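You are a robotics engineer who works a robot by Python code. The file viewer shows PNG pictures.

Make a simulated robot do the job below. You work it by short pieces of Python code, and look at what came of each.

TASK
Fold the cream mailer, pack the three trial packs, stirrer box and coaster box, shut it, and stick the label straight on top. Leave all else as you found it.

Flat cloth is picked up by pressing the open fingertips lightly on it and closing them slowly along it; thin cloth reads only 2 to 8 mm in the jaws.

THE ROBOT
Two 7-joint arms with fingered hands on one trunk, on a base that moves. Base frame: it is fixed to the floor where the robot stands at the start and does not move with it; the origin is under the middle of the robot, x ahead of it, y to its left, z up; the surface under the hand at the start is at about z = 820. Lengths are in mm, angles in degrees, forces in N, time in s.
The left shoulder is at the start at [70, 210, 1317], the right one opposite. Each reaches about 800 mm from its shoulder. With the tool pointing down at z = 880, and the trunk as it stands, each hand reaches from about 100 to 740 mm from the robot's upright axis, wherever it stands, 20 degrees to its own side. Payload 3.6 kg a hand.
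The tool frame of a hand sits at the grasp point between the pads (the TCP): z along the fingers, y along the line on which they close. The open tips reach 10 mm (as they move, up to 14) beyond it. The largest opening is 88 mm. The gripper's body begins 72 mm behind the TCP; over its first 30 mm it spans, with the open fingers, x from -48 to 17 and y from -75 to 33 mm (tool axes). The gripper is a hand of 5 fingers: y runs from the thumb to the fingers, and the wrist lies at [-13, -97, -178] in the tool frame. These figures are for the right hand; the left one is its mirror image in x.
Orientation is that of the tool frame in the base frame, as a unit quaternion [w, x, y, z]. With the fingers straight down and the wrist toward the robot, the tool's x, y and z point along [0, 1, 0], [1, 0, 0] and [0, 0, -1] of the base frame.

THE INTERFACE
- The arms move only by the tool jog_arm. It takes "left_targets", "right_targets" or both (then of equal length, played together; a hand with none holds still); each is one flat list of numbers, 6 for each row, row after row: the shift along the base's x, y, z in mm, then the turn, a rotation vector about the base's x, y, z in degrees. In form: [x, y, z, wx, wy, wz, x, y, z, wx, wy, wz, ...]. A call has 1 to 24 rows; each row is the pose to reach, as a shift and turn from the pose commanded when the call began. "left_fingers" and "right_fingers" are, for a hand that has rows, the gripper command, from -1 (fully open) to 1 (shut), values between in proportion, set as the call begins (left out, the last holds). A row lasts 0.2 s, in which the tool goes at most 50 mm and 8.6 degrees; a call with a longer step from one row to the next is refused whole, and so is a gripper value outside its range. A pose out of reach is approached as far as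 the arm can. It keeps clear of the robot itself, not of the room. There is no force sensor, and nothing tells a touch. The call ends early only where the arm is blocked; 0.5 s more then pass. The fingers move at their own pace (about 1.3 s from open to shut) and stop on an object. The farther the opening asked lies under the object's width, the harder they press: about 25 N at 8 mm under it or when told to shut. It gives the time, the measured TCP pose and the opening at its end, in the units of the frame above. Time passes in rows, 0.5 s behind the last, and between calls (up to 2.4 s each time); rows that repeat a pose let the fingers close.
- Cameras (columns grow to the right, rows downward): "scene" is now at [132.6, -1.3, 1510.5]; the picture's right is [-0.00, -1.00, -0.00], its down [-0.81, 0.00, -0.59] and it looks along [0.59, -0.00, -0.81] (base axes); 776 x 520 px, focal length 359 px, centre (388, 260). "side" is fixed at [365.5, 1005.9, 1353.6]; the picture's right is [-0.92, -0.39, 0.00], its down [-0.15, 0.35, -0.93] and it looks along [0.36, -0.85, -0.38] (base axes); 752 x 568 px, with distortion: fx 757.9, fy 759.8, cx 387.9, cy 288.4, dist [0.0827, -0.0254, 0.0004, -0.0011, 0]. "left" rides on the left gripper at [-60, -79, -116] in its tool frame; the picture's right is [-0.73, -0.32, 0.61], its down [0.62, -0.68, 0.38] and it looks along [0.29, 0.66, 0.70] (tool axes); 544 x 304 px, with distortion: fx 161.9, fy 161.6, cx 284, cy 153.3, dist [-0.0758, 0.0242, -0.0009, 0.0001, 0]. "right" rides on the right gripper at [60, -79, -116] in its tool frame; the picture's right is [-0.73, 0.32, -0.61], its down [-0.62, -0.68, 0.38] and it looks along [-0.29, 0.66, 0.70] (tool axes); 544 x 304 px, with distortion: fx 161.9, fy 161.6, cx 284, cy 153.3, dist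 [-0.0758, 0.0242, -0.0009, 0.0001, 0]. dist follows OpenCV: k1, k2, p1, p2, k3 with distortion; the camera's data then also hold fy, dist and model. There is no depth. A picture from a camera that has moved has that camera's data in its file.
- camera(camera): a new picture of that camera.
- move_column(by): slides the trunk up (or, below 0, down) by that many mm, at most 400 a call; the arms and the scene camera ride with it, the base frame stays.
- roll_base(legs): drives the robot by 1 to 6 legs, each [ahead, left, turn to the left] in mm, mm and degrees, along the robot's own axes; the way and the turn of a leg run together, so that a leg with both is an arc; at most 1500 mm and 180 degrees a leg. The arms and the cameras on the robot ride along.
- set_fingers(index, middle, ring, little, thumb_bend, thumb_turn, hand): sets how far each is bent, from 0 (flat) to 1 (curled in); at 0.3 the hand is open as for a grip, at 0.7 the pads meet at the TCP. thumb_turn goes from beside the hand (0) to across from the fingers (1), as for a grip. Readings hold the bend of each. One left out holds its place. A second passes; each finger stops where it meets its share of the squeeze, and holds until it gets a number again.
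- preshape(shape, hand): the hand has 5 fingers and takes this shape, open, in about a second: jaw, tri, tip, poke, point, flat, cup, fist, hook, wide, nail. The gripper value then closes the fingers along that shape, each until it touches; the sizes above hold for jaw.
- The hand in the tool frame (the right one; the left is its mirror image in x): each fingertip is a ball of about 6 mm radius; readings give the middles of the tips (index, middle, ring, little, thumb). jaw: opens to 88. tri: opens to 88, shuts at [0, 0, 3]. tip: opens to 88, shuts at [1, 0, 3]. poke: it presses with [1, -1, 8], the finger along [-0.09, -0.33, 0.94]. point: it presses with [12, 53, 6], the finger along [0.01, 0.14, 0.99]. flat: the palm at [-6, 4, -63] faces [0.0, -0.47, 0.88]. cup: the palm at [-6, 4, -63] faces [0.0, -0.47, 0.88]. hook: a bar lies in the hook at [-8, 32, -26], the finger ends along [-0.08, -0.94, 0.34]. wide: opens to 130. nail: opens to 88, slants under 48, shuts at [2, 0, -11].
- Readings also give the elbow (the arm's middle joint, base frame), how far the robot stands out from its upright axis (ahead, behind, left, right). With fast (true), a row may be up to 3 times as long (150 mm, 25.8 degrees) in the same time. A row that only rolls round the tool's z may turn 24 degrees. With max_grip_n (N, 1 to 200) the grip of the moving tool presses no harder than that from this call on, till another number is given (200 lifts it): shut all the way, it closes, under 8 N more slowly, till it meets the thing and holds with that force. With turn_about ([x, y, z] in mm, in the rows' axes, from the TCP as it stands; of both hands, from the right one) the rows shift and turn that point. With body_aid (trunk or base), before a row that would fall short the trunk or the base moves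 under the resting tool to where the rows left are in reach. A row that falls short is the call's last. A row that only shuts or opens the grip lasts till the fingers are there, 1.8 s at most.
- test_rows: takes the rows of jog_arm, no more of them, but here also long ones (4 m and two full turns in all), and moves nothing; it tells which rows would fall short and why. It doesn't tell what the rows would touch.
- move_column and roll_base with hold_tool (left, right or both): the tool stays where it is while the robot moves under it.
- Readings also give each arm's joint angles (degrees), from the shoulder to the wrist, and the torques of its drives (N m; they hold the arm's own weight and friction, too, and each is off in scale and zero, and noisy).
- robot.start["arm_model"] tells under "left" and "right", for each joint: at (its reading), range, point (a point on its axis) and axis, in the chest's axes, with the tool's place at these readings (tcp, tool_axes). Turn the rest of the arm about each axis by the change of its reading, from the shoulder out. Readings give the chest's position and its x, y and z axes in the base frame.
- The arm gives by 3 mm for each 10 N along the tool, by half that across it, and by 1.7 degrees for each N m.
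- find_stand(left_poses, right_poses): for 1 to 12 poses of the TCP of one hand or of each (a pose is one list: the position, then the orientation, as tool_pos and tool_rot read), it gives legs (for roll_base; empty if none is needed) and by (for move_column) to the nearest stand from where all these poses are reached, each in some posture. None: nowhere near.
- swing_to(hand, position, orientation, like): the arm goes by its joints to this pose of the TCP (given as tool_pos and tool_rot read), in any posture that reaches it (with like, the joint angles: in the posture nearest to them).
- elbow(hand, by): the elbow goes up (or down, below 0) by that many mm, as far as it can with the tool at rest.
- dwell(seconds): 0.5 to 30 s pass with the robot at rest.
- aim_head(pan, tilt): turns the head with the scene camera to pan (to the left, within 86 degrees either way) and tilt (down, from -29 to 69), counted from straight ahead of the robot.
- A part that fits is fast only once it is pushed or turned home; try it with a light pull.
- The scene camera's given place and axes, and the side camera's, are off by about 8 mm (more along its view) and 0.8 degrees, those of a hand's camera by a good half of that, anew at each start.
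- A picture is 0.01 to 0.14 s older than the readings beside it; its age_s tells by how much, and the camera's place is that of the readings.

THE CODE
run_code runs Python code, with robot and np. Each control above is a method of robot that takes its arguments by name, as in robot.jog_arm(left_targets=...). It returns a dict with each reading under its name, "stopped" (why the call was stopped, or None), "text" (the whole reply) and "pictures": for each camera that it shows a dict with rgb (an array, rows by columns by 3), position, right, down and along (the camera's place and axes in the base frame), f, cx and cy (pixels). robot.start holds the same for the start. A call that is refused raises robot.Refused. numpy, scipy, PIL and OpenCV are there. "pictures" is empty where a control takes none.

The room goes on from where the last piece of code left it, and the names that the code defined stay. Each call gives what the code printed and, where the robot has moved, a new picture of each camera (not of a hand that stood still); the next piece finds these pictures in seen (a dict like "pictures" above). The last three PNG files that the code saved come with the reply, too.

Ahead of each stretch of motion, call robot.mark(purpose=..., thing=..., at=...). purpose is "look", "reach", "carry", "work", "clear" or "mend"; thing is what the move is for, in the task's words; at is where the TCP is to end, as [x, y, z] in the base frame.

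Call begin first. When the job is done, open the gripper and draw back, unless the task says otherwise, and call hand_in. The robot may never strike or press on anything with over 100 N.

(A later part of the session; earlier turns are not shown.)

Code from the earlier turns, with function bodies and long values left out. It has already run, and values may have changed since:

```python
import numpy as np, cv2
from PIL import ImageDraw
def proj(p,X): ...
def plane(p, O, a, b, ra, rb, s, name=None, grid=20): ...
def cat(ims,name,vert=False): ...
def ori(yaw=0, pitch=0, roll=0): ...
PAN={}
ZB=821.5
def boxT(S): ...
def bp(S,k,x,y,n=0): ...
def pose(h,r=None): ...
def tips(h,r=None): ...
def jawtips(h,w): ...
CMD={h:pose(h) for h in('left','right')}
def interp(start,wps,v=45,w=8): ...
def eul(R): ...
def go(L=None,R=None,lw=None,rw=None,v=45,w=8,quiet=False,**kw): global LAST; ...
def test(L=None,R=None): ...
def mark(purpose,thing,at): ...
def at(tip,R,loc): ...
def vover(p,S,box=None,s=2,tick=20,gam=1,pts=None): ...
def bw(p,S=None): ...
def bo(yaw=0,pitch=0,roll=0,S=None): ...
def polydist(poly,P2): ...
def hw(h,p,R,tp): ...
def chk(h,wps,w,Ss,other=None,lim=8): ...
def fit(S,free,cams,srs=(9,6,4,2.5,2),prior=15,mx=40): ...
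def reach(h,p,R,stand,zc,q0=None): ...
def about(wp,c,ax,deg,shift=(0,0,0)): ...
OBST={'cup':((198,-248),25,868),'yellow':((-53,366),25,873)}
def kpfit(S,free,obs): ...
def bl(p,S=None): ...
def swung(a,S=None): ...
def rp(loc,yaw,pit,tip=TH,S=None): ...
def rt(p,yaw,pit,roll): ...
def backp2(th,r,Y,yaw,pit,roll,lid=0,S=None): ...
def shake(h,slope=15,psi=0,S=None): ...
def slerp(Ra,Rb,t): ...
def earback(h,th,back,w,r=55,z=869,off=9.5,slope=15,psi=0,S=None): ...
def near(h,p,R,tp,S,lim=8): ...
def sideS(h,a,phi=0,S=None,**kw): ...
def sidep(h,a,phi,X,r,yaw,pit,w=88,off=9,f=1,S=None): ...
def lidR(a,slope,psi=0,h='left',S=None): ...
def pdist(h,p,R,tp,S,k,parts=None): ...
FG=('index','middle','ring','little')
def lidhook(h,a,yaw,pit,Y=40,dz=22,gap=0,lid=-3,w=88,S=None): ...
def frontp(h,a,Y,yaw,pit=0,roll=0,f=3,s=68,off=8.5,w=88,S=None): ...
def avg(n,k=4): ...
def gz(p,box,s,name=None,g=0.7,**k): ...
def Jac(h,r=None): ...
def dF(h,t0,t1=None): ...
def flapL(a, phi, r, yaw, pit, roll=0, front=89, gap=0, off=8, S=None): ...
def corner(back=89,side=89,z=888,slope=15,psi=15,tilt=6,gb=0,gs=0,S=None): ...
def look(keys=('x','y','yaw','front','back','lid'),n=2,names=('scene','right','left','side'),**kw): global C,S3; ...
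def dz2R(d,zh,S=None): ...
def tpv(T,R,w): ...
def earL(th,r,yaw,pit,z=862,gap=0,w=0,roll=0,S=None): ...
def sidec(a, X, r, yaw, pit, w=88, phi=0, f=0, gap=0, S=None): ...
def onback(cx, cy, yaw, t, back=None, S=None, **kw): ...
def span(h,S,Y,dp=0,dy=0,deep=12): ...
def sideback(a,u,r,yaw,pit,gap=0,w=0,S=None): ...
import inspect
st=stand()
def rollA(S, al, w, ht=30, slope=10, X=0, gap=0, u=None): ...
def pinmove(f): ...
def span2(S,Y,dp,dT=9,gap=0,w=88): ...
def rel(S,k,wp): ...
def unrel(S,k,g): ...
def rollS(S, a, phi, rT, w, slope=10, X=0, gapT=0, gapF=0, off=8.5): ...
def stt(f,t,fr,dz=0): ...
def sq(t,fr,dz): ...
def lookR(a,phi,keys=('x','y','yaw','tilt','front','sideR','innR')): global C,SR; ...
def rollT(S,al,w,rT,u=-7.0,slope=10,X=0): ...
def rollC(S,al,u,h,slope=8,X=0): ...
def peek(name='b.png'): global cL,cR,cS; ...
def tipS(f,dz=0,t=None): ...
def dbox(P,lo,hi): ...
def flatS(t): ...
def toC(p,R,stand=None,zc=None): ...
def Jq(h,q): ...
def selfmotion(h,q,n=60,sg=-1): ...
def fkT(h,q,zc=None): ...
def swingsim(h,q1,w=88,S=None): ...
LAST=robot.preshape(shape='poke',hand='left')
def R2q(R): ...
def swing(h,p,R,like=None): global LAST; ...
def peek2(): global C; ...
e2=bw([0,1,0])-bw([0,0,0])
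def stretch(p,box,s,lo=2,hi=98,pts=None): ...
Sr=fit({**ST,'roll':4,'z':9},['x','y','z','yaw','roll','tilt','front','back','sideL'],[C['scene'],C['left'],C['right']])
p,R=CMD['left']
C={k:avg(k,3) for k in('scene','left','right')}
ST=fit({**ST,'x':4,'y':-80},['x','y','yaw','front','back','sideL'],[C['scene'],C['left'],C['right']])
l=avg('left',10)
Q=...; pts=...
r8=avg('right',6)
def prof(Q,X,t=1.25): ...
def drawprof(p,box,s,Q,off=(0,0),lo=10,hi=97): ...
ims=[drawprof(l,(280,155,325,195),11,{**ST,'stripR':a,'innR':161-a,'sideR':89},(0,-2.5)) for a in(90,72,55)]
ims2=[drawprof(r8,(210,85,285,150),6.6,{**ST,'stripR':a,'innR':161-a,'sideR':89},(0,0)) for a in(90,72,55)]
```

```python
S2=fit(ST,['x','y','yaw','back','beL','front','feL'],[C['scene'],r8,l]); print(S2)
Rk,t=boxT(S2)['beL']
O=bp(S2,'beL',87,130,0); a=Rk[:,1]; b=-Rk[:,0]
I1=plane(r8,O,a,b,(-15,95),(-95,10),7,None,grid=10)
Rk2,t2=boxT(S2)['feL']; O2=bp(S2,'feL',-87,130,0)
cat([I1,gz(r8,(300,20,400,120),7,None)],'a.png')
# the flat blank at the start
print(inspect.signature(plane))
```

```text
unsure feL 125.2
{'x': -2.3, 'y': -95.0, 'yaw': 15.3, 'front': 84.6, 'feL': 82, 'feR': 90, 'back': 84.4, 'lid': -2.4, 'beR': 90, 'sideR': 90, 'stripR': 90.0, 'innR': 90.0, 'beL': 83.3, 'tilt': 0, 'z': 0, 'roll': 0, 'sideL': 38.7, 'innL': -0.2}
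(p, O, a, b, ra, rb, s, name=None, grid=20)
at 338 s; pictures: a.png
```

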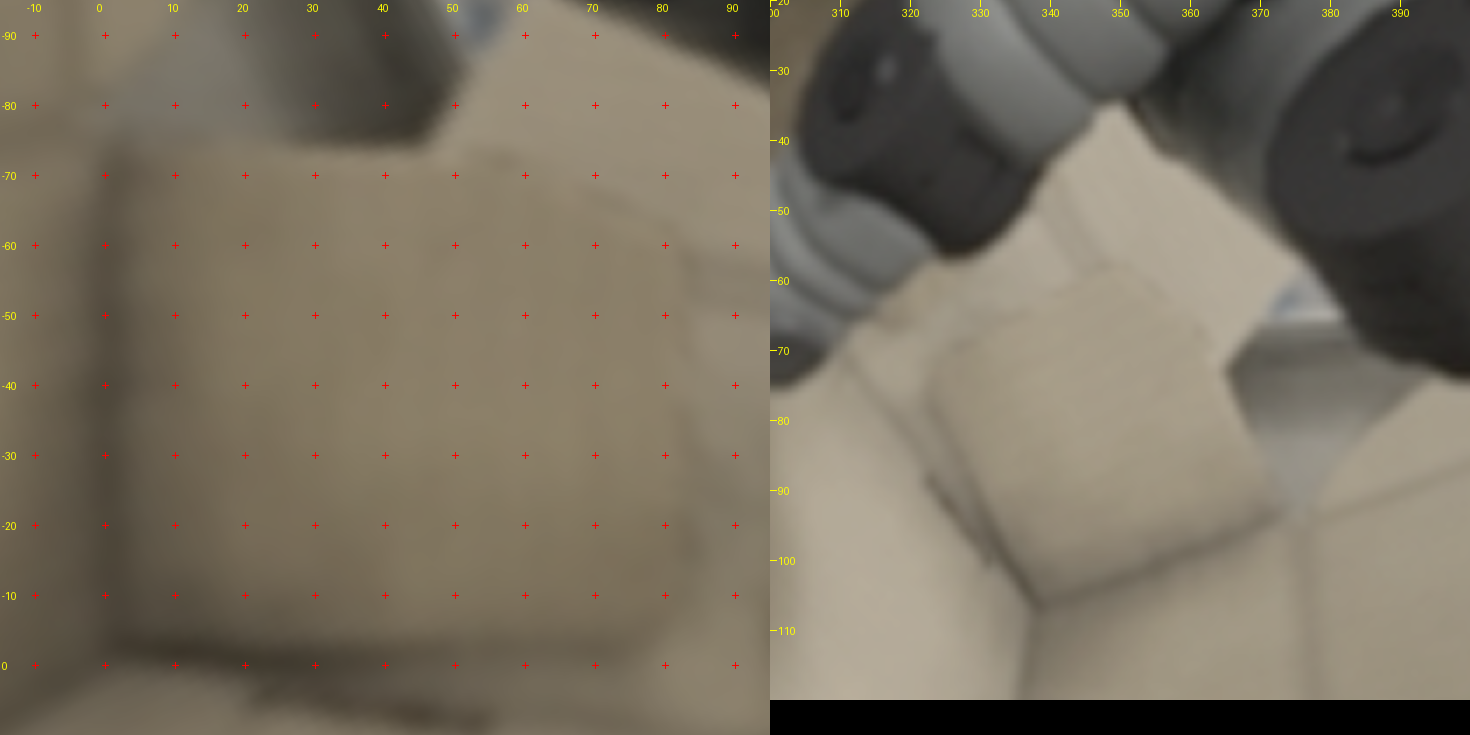

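```python
ST={**S2,'feL':82}
RR=bo(90,-7,-7.5); pR=bw([1,-132.5,846.5])
print(pR,reach('right',pR,RR,st,1316,LAST['right_joint angles']))
def earpress(S,dz=0,w=88):
    a=bp(S,'feL',-160.7,175); b=bp(S,'beL',160.7,175); d=b-a; yaw=np.degrees(np.arctan2(d[1],d[0]))-1.3
    R=ori(yaw,0.5); return (a+b)/2+R@[-1.1,0,-2]+[0,0,5.3+dz],R
pe,Re=earpress(ST); print(pe,eul(Re),reach('left',pe,Re,st,1316,[45,21,-83,118,23,-48,31]),reach('left',pe+[0,0,40],Re,st,1316,[45,21,-83,118,23,-48,31]))
p,R=CMD['left']
W=[(p+[-10,25,45],R),(np.array([-60,-60,985.]),ori(-25,14)),(pe+[0,-20,55],ori(8,3)),(pe+[0,0,22],Re)]
chk('left',W,88,ST,lim=25)
test(L=W)
```

```text
[  33.63 -222.54  846.5 ] (np.float64(40.518740832008504), [41, 58, -77, 93, -91, 40, 111])
[-37.82  34.89 906.44] [13.42  0.5   0.  ] (np.float64(7.873088592795284), [70, 24, -113, 109, 21, -73, 104]) (np.float64(8.876571321827399), [83, 21, -121, 114, 29, -72, 111])
0 [ -55 -183  969] [] | hands middle/flange 25
1 [-60 -60 985] [] | hands index/palm 117
2 [-38  15 961] [] | hands index/ring 187
3 [-38  35 928] ['feL:thumb+19', 'beL:middle-20'] | hands index/middle 200
every row is in reach
left fingertips at the last pose, as now bent (base frame): [[693.0, 114.0, 926.0], [699.0, 121.0, 969.0], [711.0, 128.0, 975.0], [721.0, 133.0, 982.0], [688.0, 116.0, 963.0]]
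at 338 s; pictures: scene, side
```

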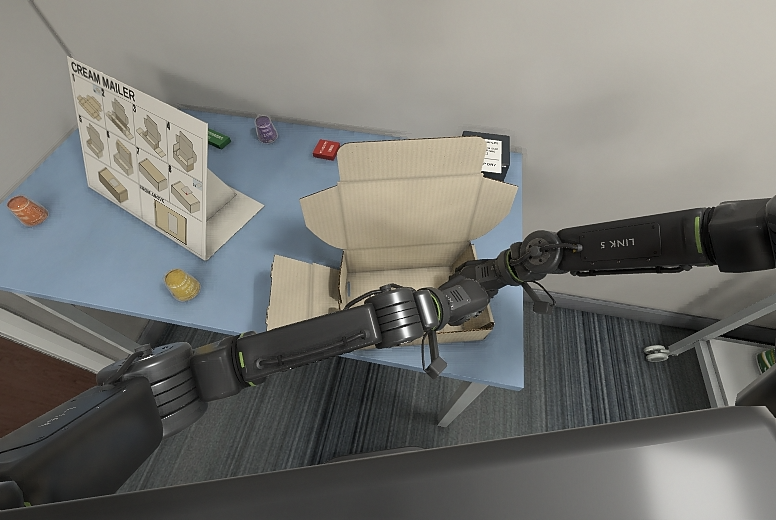

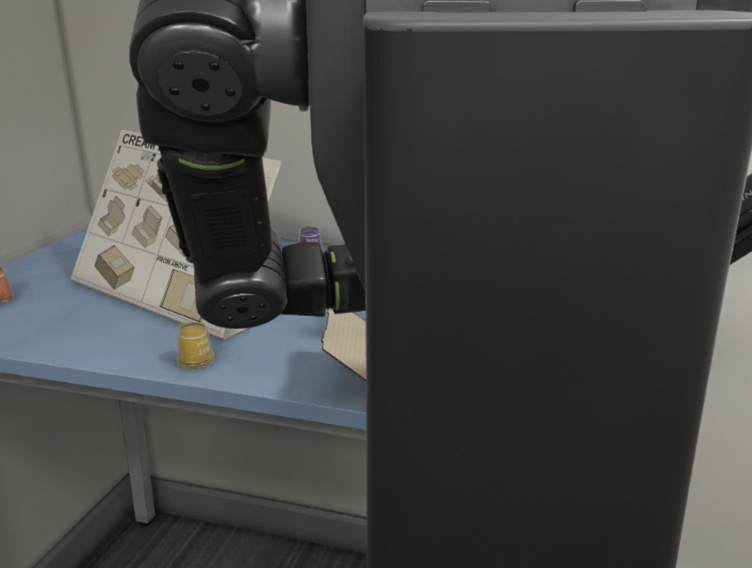

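```python
def earpress(S,dz=0,roll=0,w=88):
    a=bp(S,'feL',-160.7,175); b=bp(S,'beL',160.7,175); d=b-a; yaw=np.degrees(np.arctan2(d[1],d[0]))-1.3
    R=ori(yaw,0.5,roll); return (a+b)/2+R@[-1.1,0,-2]+[0,0,5.3+dz],R
for rol in(-14,14):
    pe,Re=earpress(ST,0,rol); print(rol,pe.round(),reach('left',pe,Re,st,1316,[45,21,-83,118,23,-48,31]))
```

```text
-14 [-38.  35. 907.] (np.float64(17.224667400044922), [42, 35, -82, 111, 12, -64, 86])
14 [-38.  34. 906.] (np.float64(5.8262814967316245), [86, 5, -133, 104, 38, -75, 115])
at 338 s; pictures: none, as the robot has not moved
```

```python
pe,Re=earpress(ST,0,-11)
W=[(p+[-12,28,45],R),(np.array([-62,-60,985.]),ori(-25,14,-4)),(pe+[-5,-25,62],ori(5,4,-9))]
mark('reach','cream mailer, left ears',pe)
go(L=W,R=[(pR,RR,4)],rw=0,max_grip_n=18)
LAST=robot.preshape(shape='jaw',hand='left')
print(np.round(LAST['right_fingertips'],1).tolist())
go(L=[(pe+[0,0,22],Re,22)],R=[CMD['right']],max_grip_n=5)
print(np.round(LAST['right_fingertips'],1).tolist())
C={k:avg(k,3) for k in('scene','left','right')}
ST=fit(ST,['x','y','yaw','front','back','sideL'],[C['scene'],C['left'],C['right']]); 
ST=fit(ST,['feL','beL'],[C['scene'],C['left']],mx=10); print(ST)
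vover(C['scene'],ST,(220,100,560,400),3).save('a.png')
tp=tips('left'); vover(C['left'],ST,(170,90,410,304),4,pts=np.r_[tp,tp-[0,0,27]]).save('c.png')
```

```text
left p [-43.8   9.2 968.7] ypr [ 4.9  3.8 -8.9] err [-0.9 -1.   0.1] [ 0.1  0.2 -0.1] w 0.0 q [25, 26, -58, 120, 8, -78, 56]
right p [  35.4 -221.7  846.5] ypr [105.6  -6.8  -7.6] err [1.7 0.8 0. ] [ 0.2 -0.   0.3] w 12.9 q [76, 53, -126, 92, -62, 20, 101]
[[4.5, 10.5, 2.9], [-9.2, 10.9, 3.3], [-23.7, 12.7, -1.4], [-35.7, 9.6, -10.2], [-0.3, -6.9, 1.2]]
left p [-39.6  35.6 930.4] ypr [ 13.4   0.3 -10.7] err [-1.7  0.3  1.8] [ 0.3  0.3 -0. ] w 87.2 q [22, 27, -56, 114, 7, -74, 62]
right p [  35.6 -221.7  846.6] ypr [105.7  -6.8  -7.6] err [2.  0.9 0.1] [ 0.2 -0.   0.4] w 8.7 q [76, 53, -127, 92, -62, 20, 101]
[[5.7, 9.6, 2.4], [-9.1, 10.0, 2.2], [-23.3, 12.8, 0.1], [-35.7, 9.6, -10.2], [0.2, -8.4, 2.3]]
{'x': 2.4, 'y': -96.5, 'yaw': 16.7, 'front': 84.6, 'feL': 81.4, 'feR': 90, 'back': 85.3, 'lid': -2.4, 'beR': 90, 'sideR': 90, 'stripR': 90.0, 'innR': 90.0, 'beL': 83.4, 'tilt': 0, 'z': 0, 'roll': 0, 'sideL': 37.3, 'innL': -0.2}
at 343 s; pictures: scene, right, left, side, a.png, c.png
```

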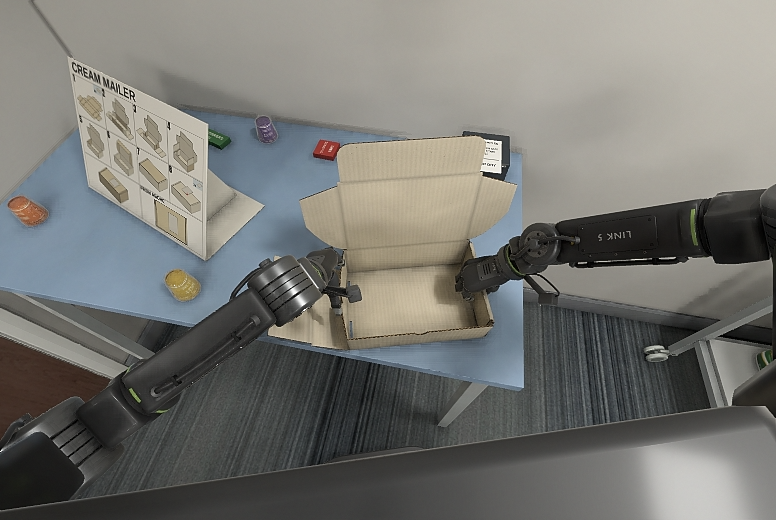

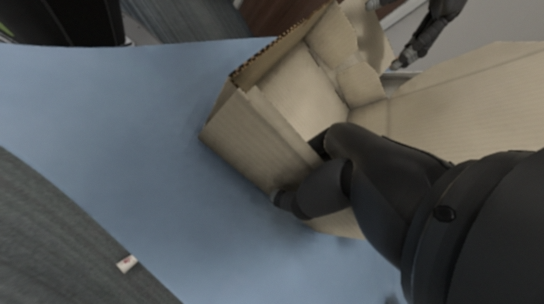

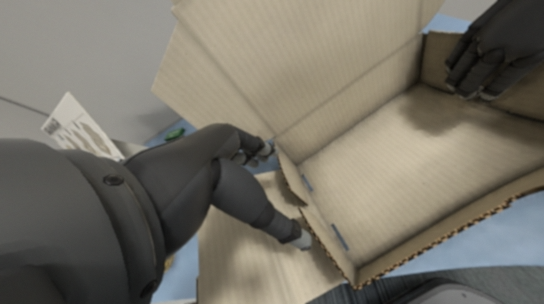

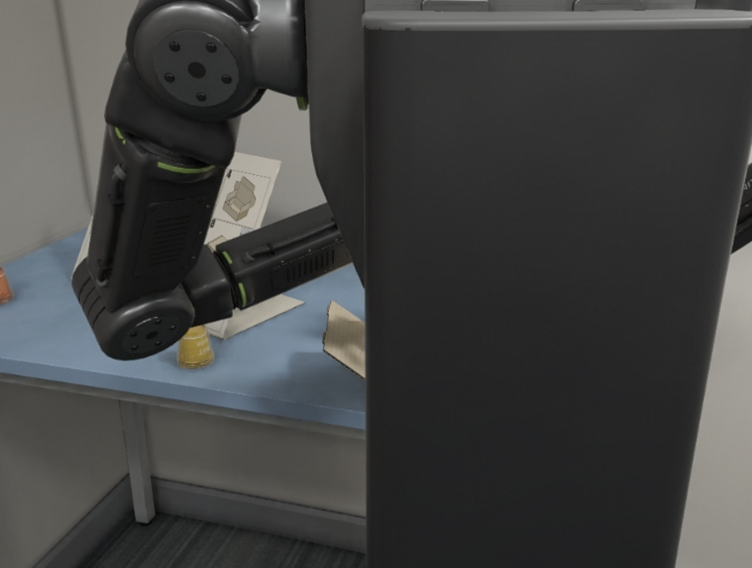

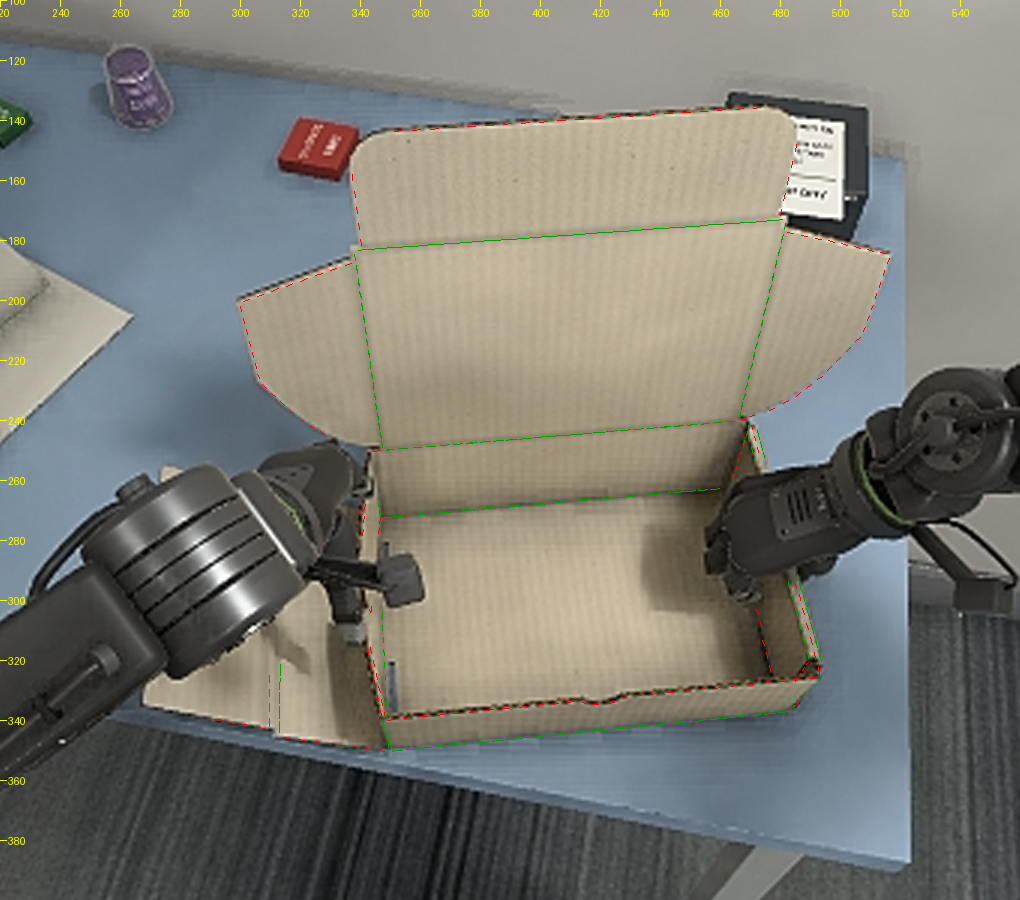

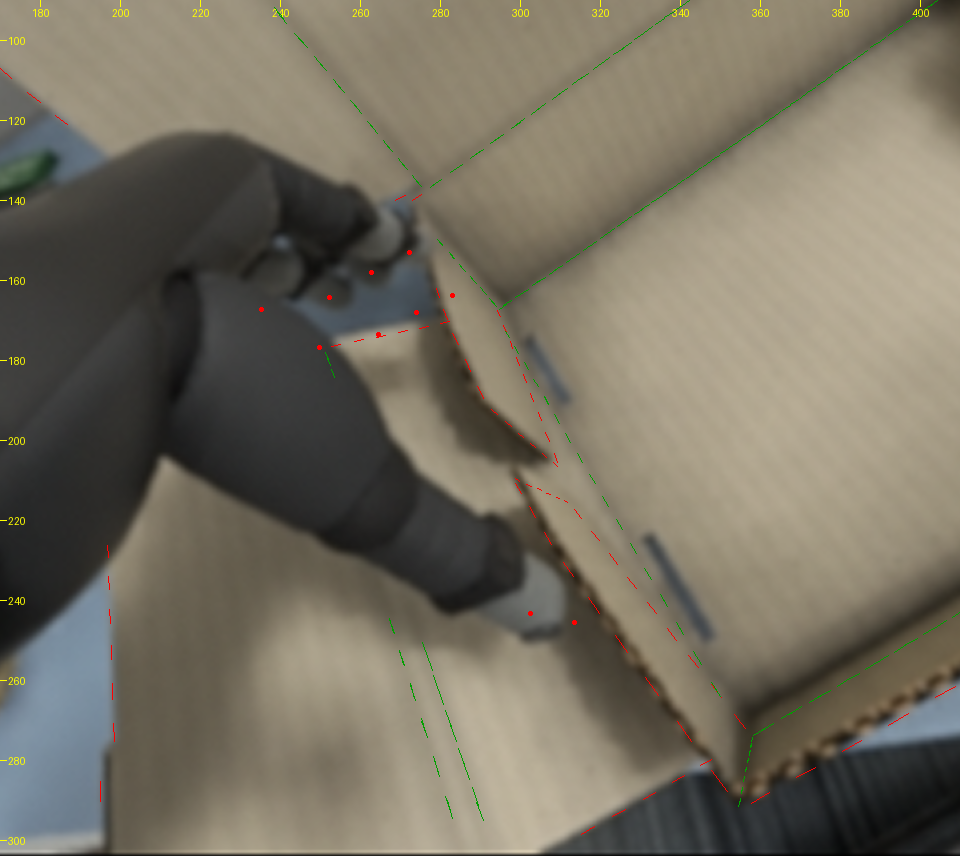

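```python
pe,Re=earpress(ST,0,-11); err=pose('left')[0]-CMD['left'][0]
TP=np.array(LAST['left_fingertips']); print(TP.round(1).tolist())
def inear(p,R):
    W=p+TP@R.T; Rk,t=boxT(ST)['feL']; Rb_,tb_=boxT(ST)['beL']
    return ((W[4]-t)@Rk).round(1).tolist(),((W[:2]-tb_)@Rb_).round(1).tolist()
print(inear(pe,Re))
pe=pe-[err[0],err[1],0]
mark('work','cream mailer, left ears',pe-[0,0,6])
go(L=[(pe+[0,0,8],Re,15),(pe+[0,0,-0.5],Re,5)])
print(inear(*pose('left')))
C={k:avg(k,3) for k in('left','right')}
cat([gz(C['left'],(230,110,370,290),4,None),gz(C['right'],(310,0,430,130),5.5,None)],'c.png')
```

```text
[[-5.3, 45.8, 2.5], [8.9, 50.4, 2.9], [23.6, 50.9, -0.3], [35.5, 48.5, -16.2], [0.0, -51.2, 1.0]]
([-166.7, 173.5, -0.5], [[167.0, 178.2, 7.7], [164.4, 174.4, -6.5]])
left p [-36.6  33.2 908.3] ypr [ 14.3   0.7 -10.7] err [-1.2  0.6  2.5] [ 0.3 -0.1 -0.1] w 87.1 q [21, 25, -57, 111, 4, -71, 63]
([-168.5, 174.2, -0.6], [[169.2, 177.9, 7.6], [166.6, 174.1, -6.6]])
at 344 s; pictures: scene, left, side, c.png
```

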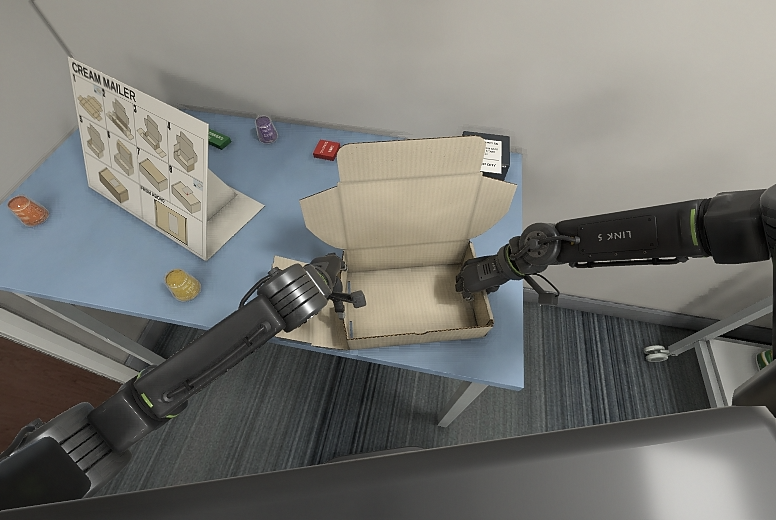

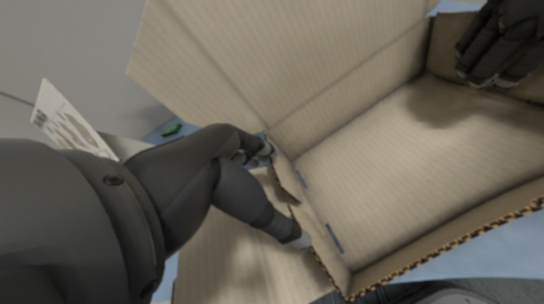

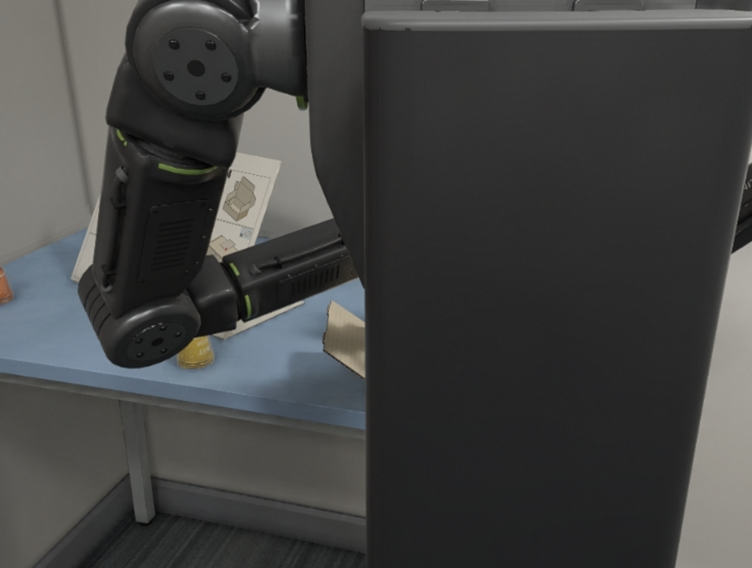

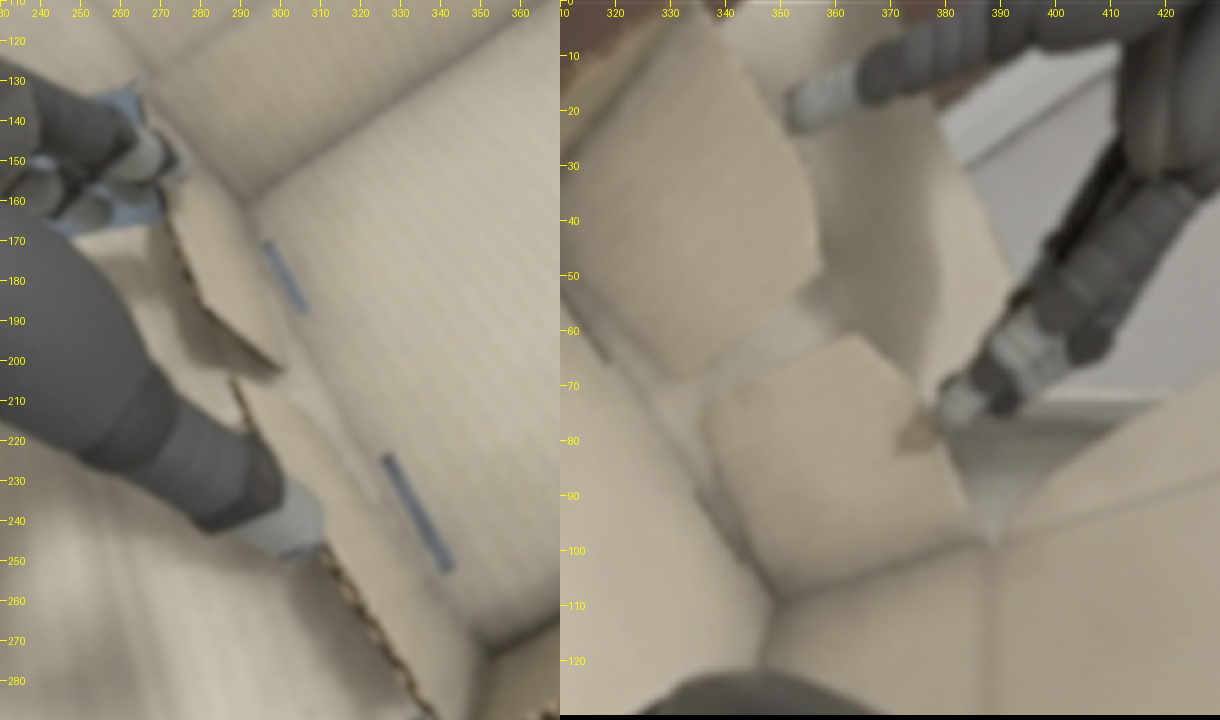

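```python
p,R=CMD['left']
go(L=[(p-[0,0,4],R),(p-[0,0,6.5],R),(p-[0,0,8.5],R)],lw=73,max_grip_n=4)
print(np.round(LAST['left_fingertips'],1).tolist())
C={k:avg(k,3) for k in('scene','left','right')}
S2=fit({**ST,'front':89,'back':89},['x','y','yaw','front','back','feL','beL'],[C['scene'],C['left'],C['right']],mx=12); print(S2)
cat([vover(C['left'],S2,(230,110,400,304),3.7),vover(C['right'],S2,(210,0,430,130),4)],'c.png')
```

```text
left p [-36.4  33.8 906.4] ypr [ 14.2   1.3 -10.7] err [-1.   1.3  9.1] [ 0.4 -0.7 -0.2] w 78.9 q [20, 25, -57, 110, 4, -70, 63]
[[-5.2, 41.5, 3.8], [8.6, 49.9, 1.1], [22.9, 42.6, 0.5], [35.8, 42.8, -13.7], [-0.8, -45.0, 2.2]]
{'x': 1.1, 'y': -97.8, 'yaw': 16.6, 'front': 86.7, 'feL': 87.0, 'feR': 90, 'back': 85.1, 'lid': -2.4, 'beR': 90, 'sideR': 90, 'stripR': 90.0, 'innR': 90.0, 'beL': 85.6, 'tilt': 0, 'z': 0, 'roll': 0, 'sideL': 37.3, 'innL': -0.2}
at 345 s; pictures: scene, left, side, c.png
```

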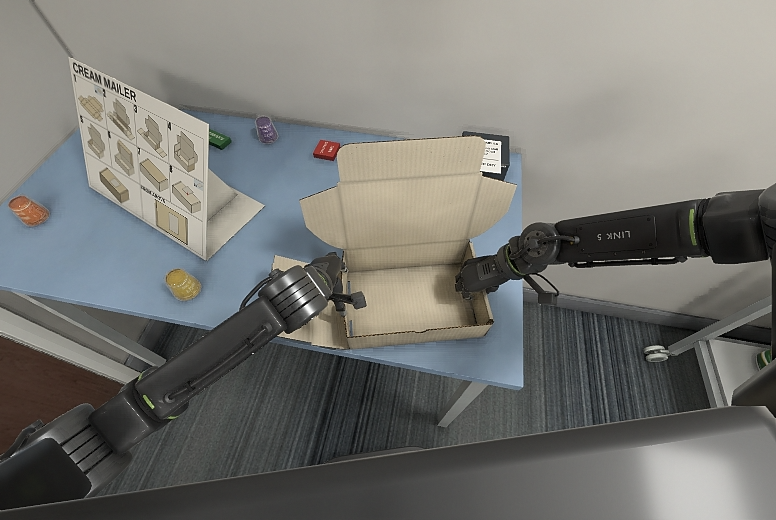

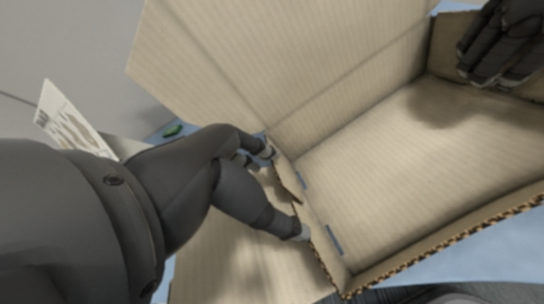

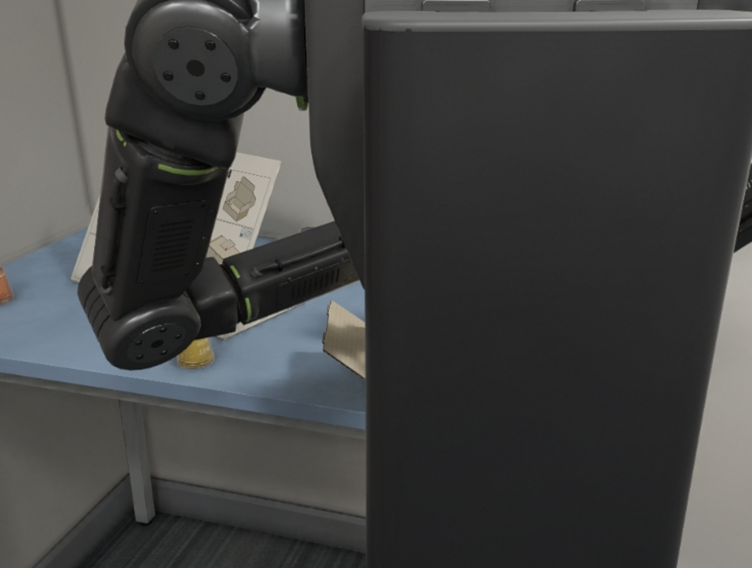

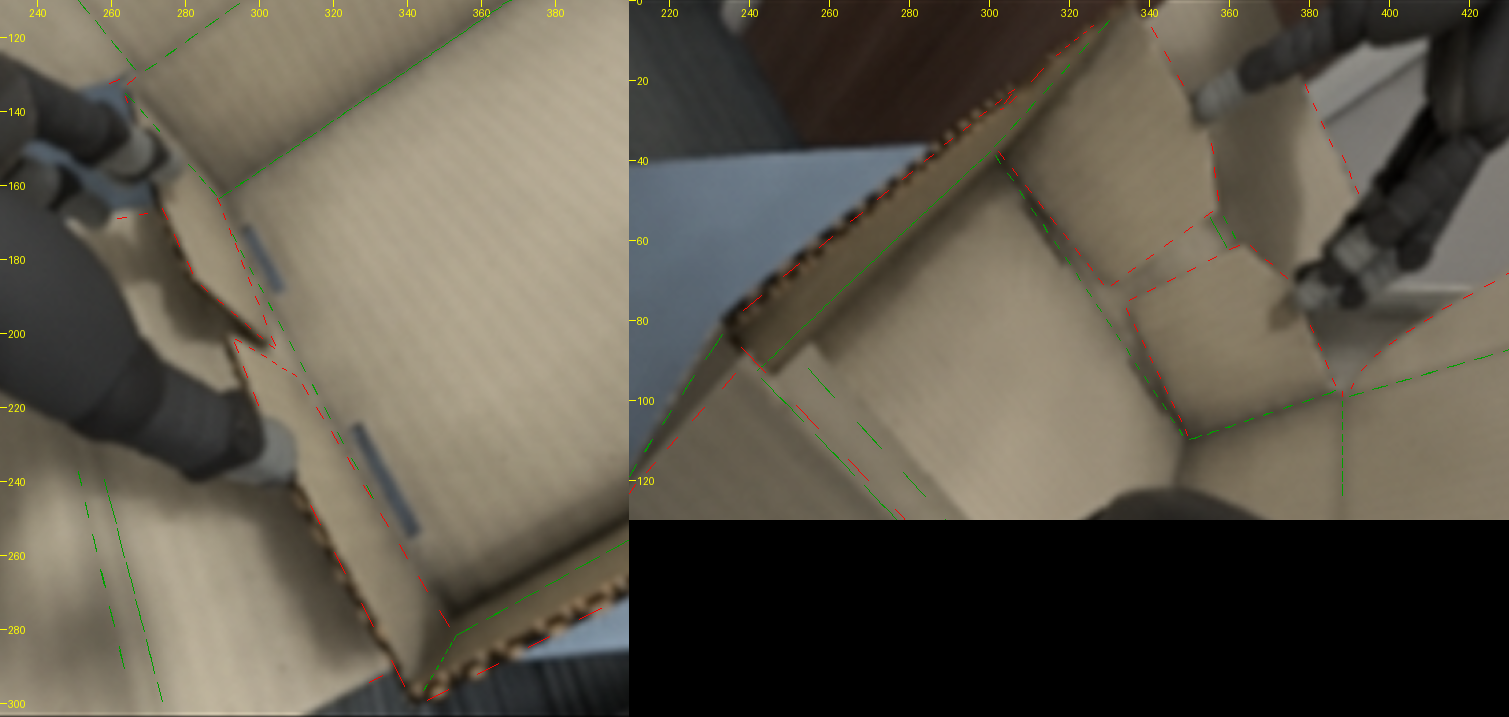

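```python
p,R=CMD['left']
go(L=[(p+[0,0,2],R),(p+[0,0,2],R),(p+[0,0,1.5],R)],lw=69,max_grip_n=20)
print(np.round(LAST['left_fingertips'],1).tolist())
C={k:avg(k,3) for k in('scene','left','right')}
S2=fit({**S2,'front':89,'back':88},['x','y','yaw','front','back','feL','beL'],[C['scene'],C['left'],C['right']],mx=12); print(S2)
cat([vover(C['left'],S2,(230,110,400,304),3.7),vover(C['right'],S2,(210,0,430,130),4)],'c.png')
```

```text
left p [-36.5  33.  900.4] ypr [ 14.5   0.4 -10.7] err [-1.1  0.5  1.6] [ 0.3  0.1 -0. ] w 68.2 q [20, 25, -57, 109, 4, -70, 63]
[[-4.7, 38.8, 3.6], [9.0, 39.5, 4.1], [22.9, 40.4, -0.3], [36.2, 42.2, -12.7], [-0.4, -37.4, 3.3]]
{'x': -6.1, 'y': -100.8, 'yaw': 20.7, 'front': 90.3, 'feL': 84.7, 'feR': 90, 'back': 88.8, 'lid': -2.4, 'beR': 90, 'sideR': 90, 'stripR': 90.0, 'innR': 90.0, 'beL': 88.0, 'tilt': 0, 'z': 0, 'roll': 0, 'sideL': 37.3, 'innL': -0.2}
at 347 s; pictures: scene, left, side, c.png
```

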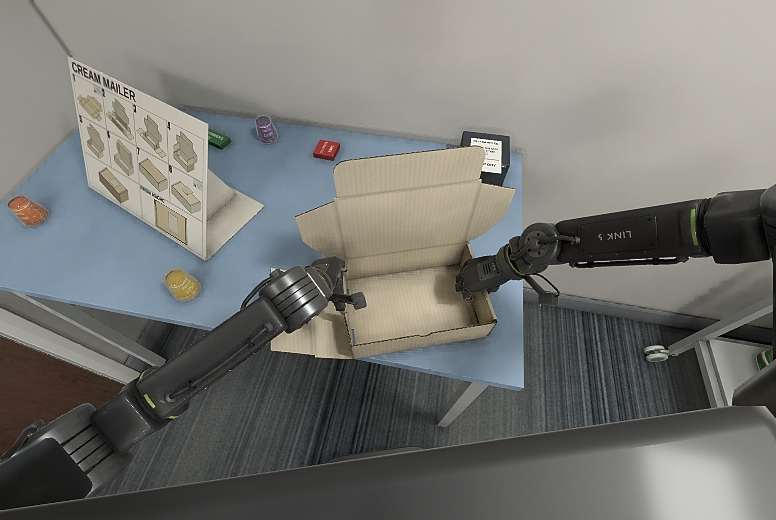

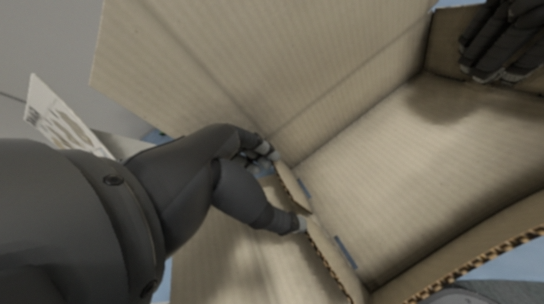

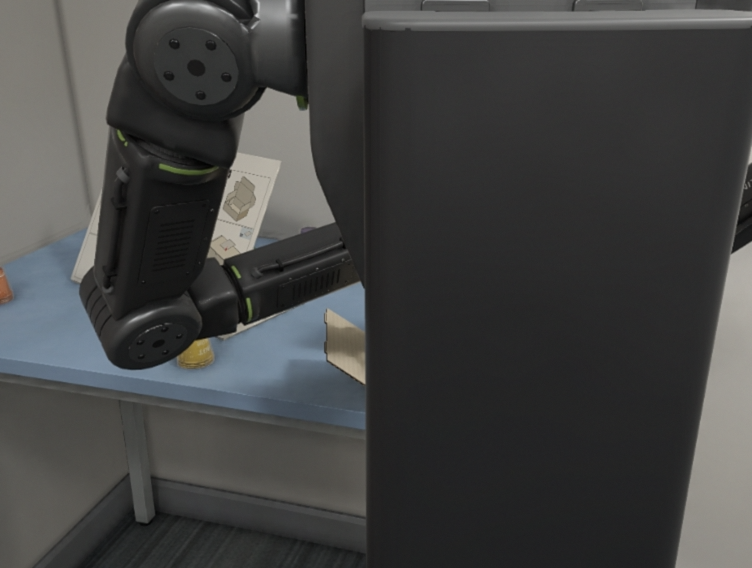

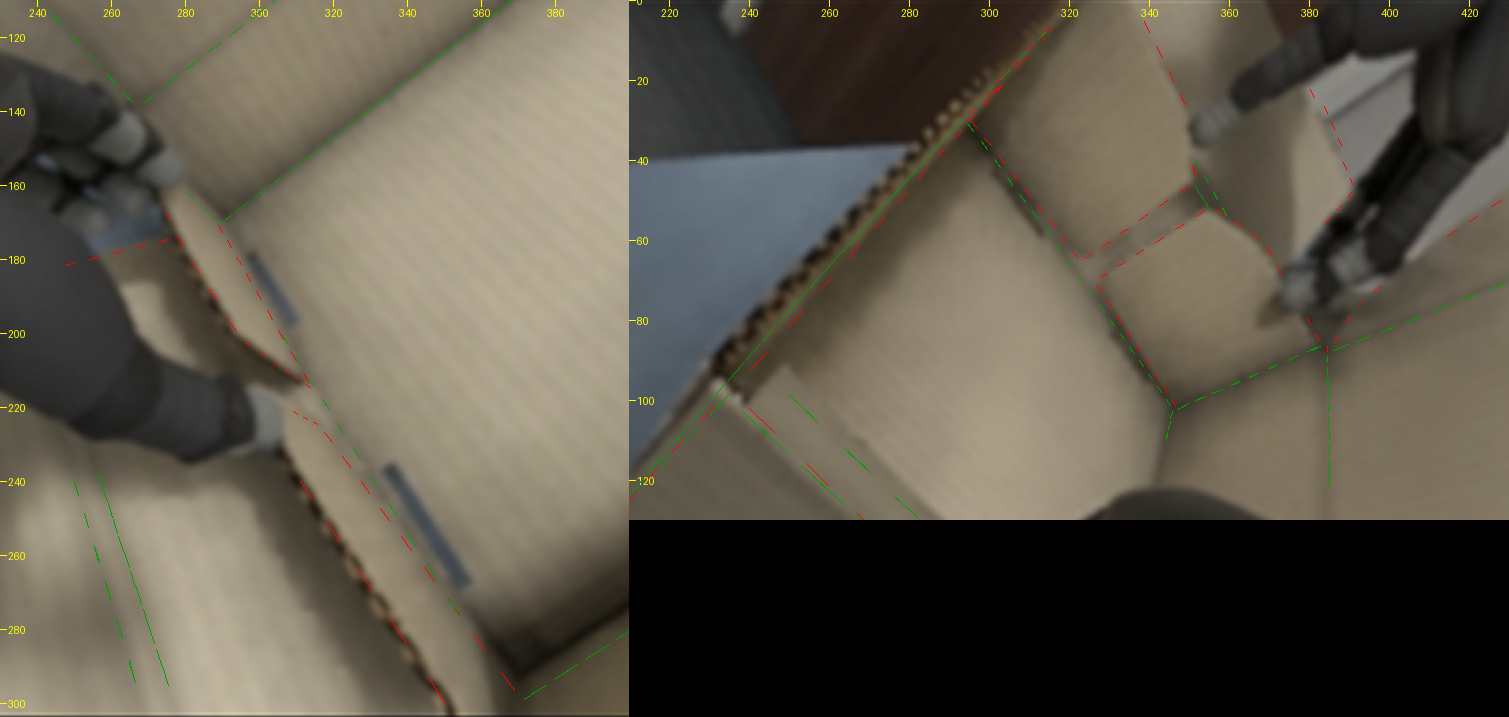

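```python
ST={**S2}
p,R=CMD['right']; tR=about((p,R),p,[0,0,1],3.5)
go(R=[tR]*3,rw=0,max_grip_n=24,quiet=True)
print(np.round(LAST['right_fingertips'],1).tolist())
p,R=CMD['left']
mark('clear','cream mailer, left ears',p+[-10,10,50])
go(L=[(p+[0,0,12],R),(p+[-10,8,45],R)])
C={k:avg(k,3) for k in('scene','left','right')}
ST=fit(ST,['x','y','yaw','front','back','feL','beL','sideL'],[C['scene'],C['left'],C['right']],mx=12); print(ST)
vover(C['scene'],ST,(220,100,560,400),3).save('a.png')
```

```text
[[0.4, 8.3, 3.0], [-8.8, 9.0, 1.4], [-23.3, 10.9, 0.1], [-37.3, 9.4, -10.8], [-1.4, -8.2, 2.4]]
left p [-46.2  40.4 944.1] ypr [ 14.4   0.5 -10.7] err [-0.9 -0.1  0.3] [ 0.3  0.1 -0.1] w 69.5 q [22, 28, -55, 118, 8, -77, 62]
{'x': -0.2, 'y': -98.1, 'yaw': 18.3, 'front': 88.8, 'feL': 83.8, 'feR': 90, 'back': 89.0, 'lid': -2.4, 'beR': 90, 'sideR': 90, 'stripR': 90.0, 'innR': 90.0, 'beL': 84.1, 'tilt': 0, 'z': 0, 'roll': 0, 'sideL': 36.9, 'innL': -0.2}
at 349 s; pictures: scene, right, left, side, a.png
```

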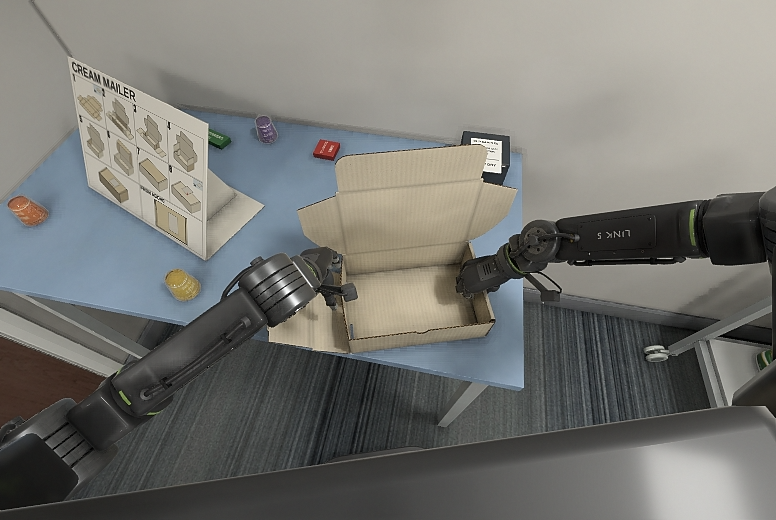

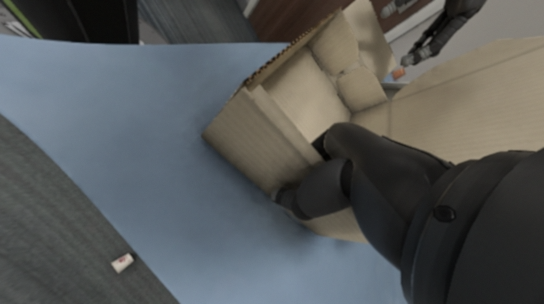

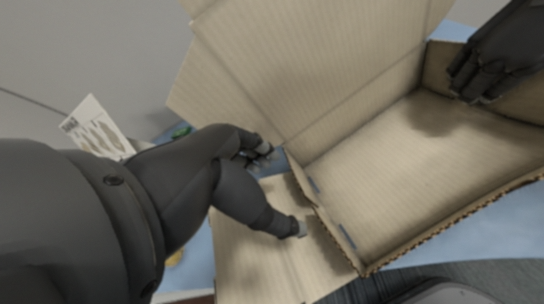

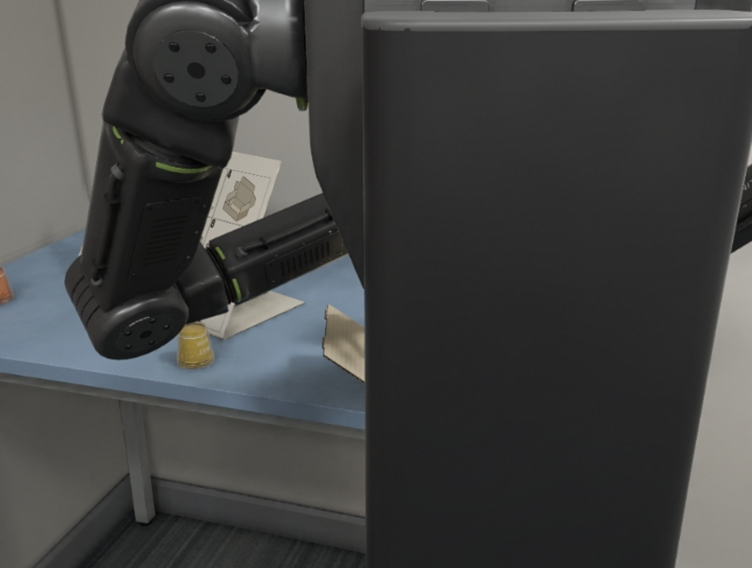

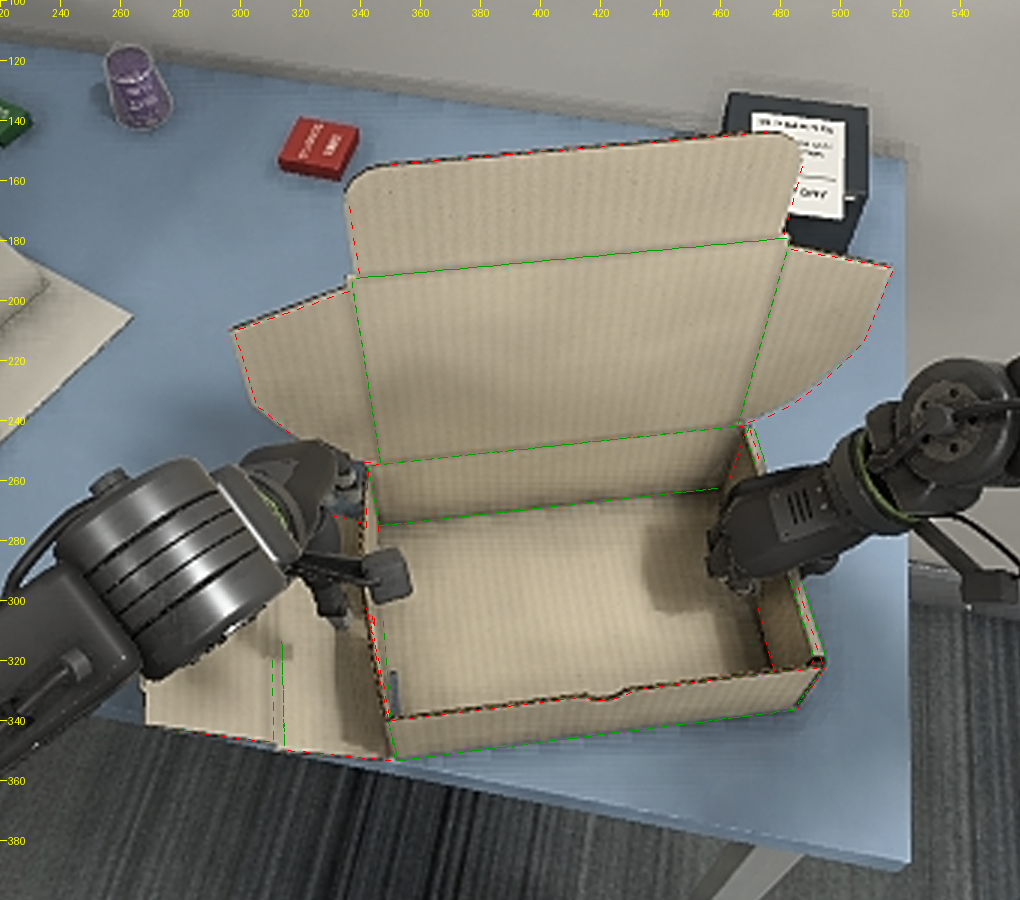

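```python
def lpose(u,h,pit,w,f=1,X=-4,roll=0,S=None):
    S=S or ST; R=bo(-90,pit,roll,S=S); tp=jawtips('left',w); return at(bw([X+tp[f][0],132.5-u,ZB+h],S),R,tp[f]),R
def settle(p,R,w,a0=37,f0=0):
    tp=jawtips('left',w); best=None
    for a in np.arange(a0,90.1,1.0):
        for f in np.arange(f0,170,3.0):
            E=(a-37)**2+2*(f/2*0.62)**2/0.62
            if best and E>best[0]: break
            Q=sideS('left',a,f); X,rad=hw('left',p,R,tp); ok=True
            for k in('sideL','stripL','innL'):
                Rk,t=boxT(Q)[k]; Y=(X-t)@Rk; d=np.hypot(polydist(PAN[k],Y[:,:2]),Y[:,2])-rad-1.3
                if d.min()<-0.5: ok=False;break
            if ok and bl(bp(Q,'innL',0,293))[1]<bl(p+R@tp[1])[1]+14: best=(E,a,f); break
    return best
w=52
P=[(-150,62,38),(-128,70,38),(-105,82,38),(-75,94,38),(-45,100,38),(-15,102,38),(8,102,38),(24,97,38),(37,86,36)]
a0,f0=37,0
for u,h,pit in P:
    p,R=lpose(u,h,pit,w); b=settle(p,R,w,a0,f0)
    if b: a0,f0=b[1],b[2]
    T=bl(p+R@jawtips('left',w)[4])
    print((u,h),p.round(),b and b[1:],'thumb',(132.5-T[1]).round(),(T[2]-ZB).round(),near('left',p,R,jawtips('left',w),sideS('left',a0,f0),4),reach('left',p,R,st,1316,[50,38,-92,70,0,44,54]))
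```

```text
(-150, 62) [-101.  195.  866.] (np.float64(37.0), np.float64(0.0)) thumb -201.0 24.0 [] (np.float64(13.454541680450816), [43, 47, -86, 59, -15, 68, 50])
(-128, 70) [-94. 174. 874.] (np.float64(37.0), np.float64(0.0)) thumb -179.0 32.0 ['innL:middle--1'] (np.float64(17.721013541071528), [42, 47, -84, 64, -17, 63, 53])
(-105, 82) [-87. 152. 886.] (np.float64(41.0), np.float64(12.0)) thumb -156.0 44.0 ['innL:middle--1'] (np.float64(22.116558140192197), [42, 47, -81, 70, -20, 59, 56])
(-75, 94) [-78. 123. 898.] (np.float64(52.0), np.float64(15.0)) thumb -126.0 56.0 ['innL:middle--1'] (np.float64(26.988835870613194), [41, 47, -79, 75, -23, 54, 61])
(-45, 100) [-68.  95. 904.] (np.float64(64.0), np.float64(21.0)) thumb -96.0 62.0 ['innL:middle--0'] (np.float64(30.932990907334954), [40, 45, -77, 78, -27, 50, 65])
(-15, 102) [-59.  66. 906.] (np.float64(79.0), np.float64(30.0)) thumb -66.0 64.0 ['innL:middle--1'] (np.float64(34.2200774766077), [39, 42, -75, 80, -31, 47, 68])
(8, 102) [-52.  45. 906.] (np.float64(90.0), np.float64(39.0)) thumb -43.0 64.0 ['innL:middle--1'] (np.float64(36.40881679619327), [38, 39, -74, 80, -34, 45, 71])
(24, 97) [-47.  29. 901.] (np.float64(90.0), np.float64(72.0)) thumb -27.0 59.0 ['innL:middle--0'] (np.float64(37.459071554401326), [38, 37, -74, 79, -35, 44, 71])
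(37, 86) [-43.  18. 891.] (np.float64(90.0), np.float64(96.0)) thumb -15.0 49.0 ['feL:thumb-1', 'innL:middle--0'] (np.float64(39.09735863332317), [38, 34, -74, 78, -39, 42, 74])
at 349 s; pictures: none, as the robot has not moved
```

```python
OBST['yellow']=((-53,370),26,873)
pS=lpose(-148,72,38,52)
W=[(np.array([-72,95,985.]),ori(-12,14,-6)),(np.array([-98,175,975.]),ori(-48,30,0)),(np.array([-108,212,925.]),ori(-68,37,0)),pS]
rows=interp(CMD['left'],W); print(len(rows))
chk('left',rows,60,ST,lim=25)
test(L=rows+[lpose(u,h,pit,52) for u,h,pit in P[2:]])
```

```text
14
0 [-52  54 954] [] | hands index/ring 238
1 [-59  68 964] [] | hands index/palm 252
2 [-65  81 975] [] | hands index/palm 265
3 [-72  95 985] [] | hands index/palm 279
4 [-77 111 983] [] | hands index/palm 292
5 [-82 127 981] [] | hands index/palm 305
6 [-88 143 979] [] | hands index/palm 319
7 [-93 159 977] [] | hands index/palm 334
8 [-98 175 975] [] | hands index/palm 349
9 [-101  187  958] [] | hands index/middle 359
10 [-105  200  942] [] | hands index/middle 369
11 [-108  212  925] [] | hands index/middle 379
12 [-104  202  901] ['innL:middle-19'] | hands index/middle 366
13 [-101  193  876] ['innL:middle-14'] | hands middle/middle 353
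every row is in reach
left fingertips at the last pose, as now bent (base frame): [[643.0, 108.0, 913.0], [648.0, 95.0, 914.0], [656.0, 83.0, 916.0], [668.0, 74.0, 926.0], [705.0, 131.0, 866.0]]
at 349 s; pictures: scene, side
```

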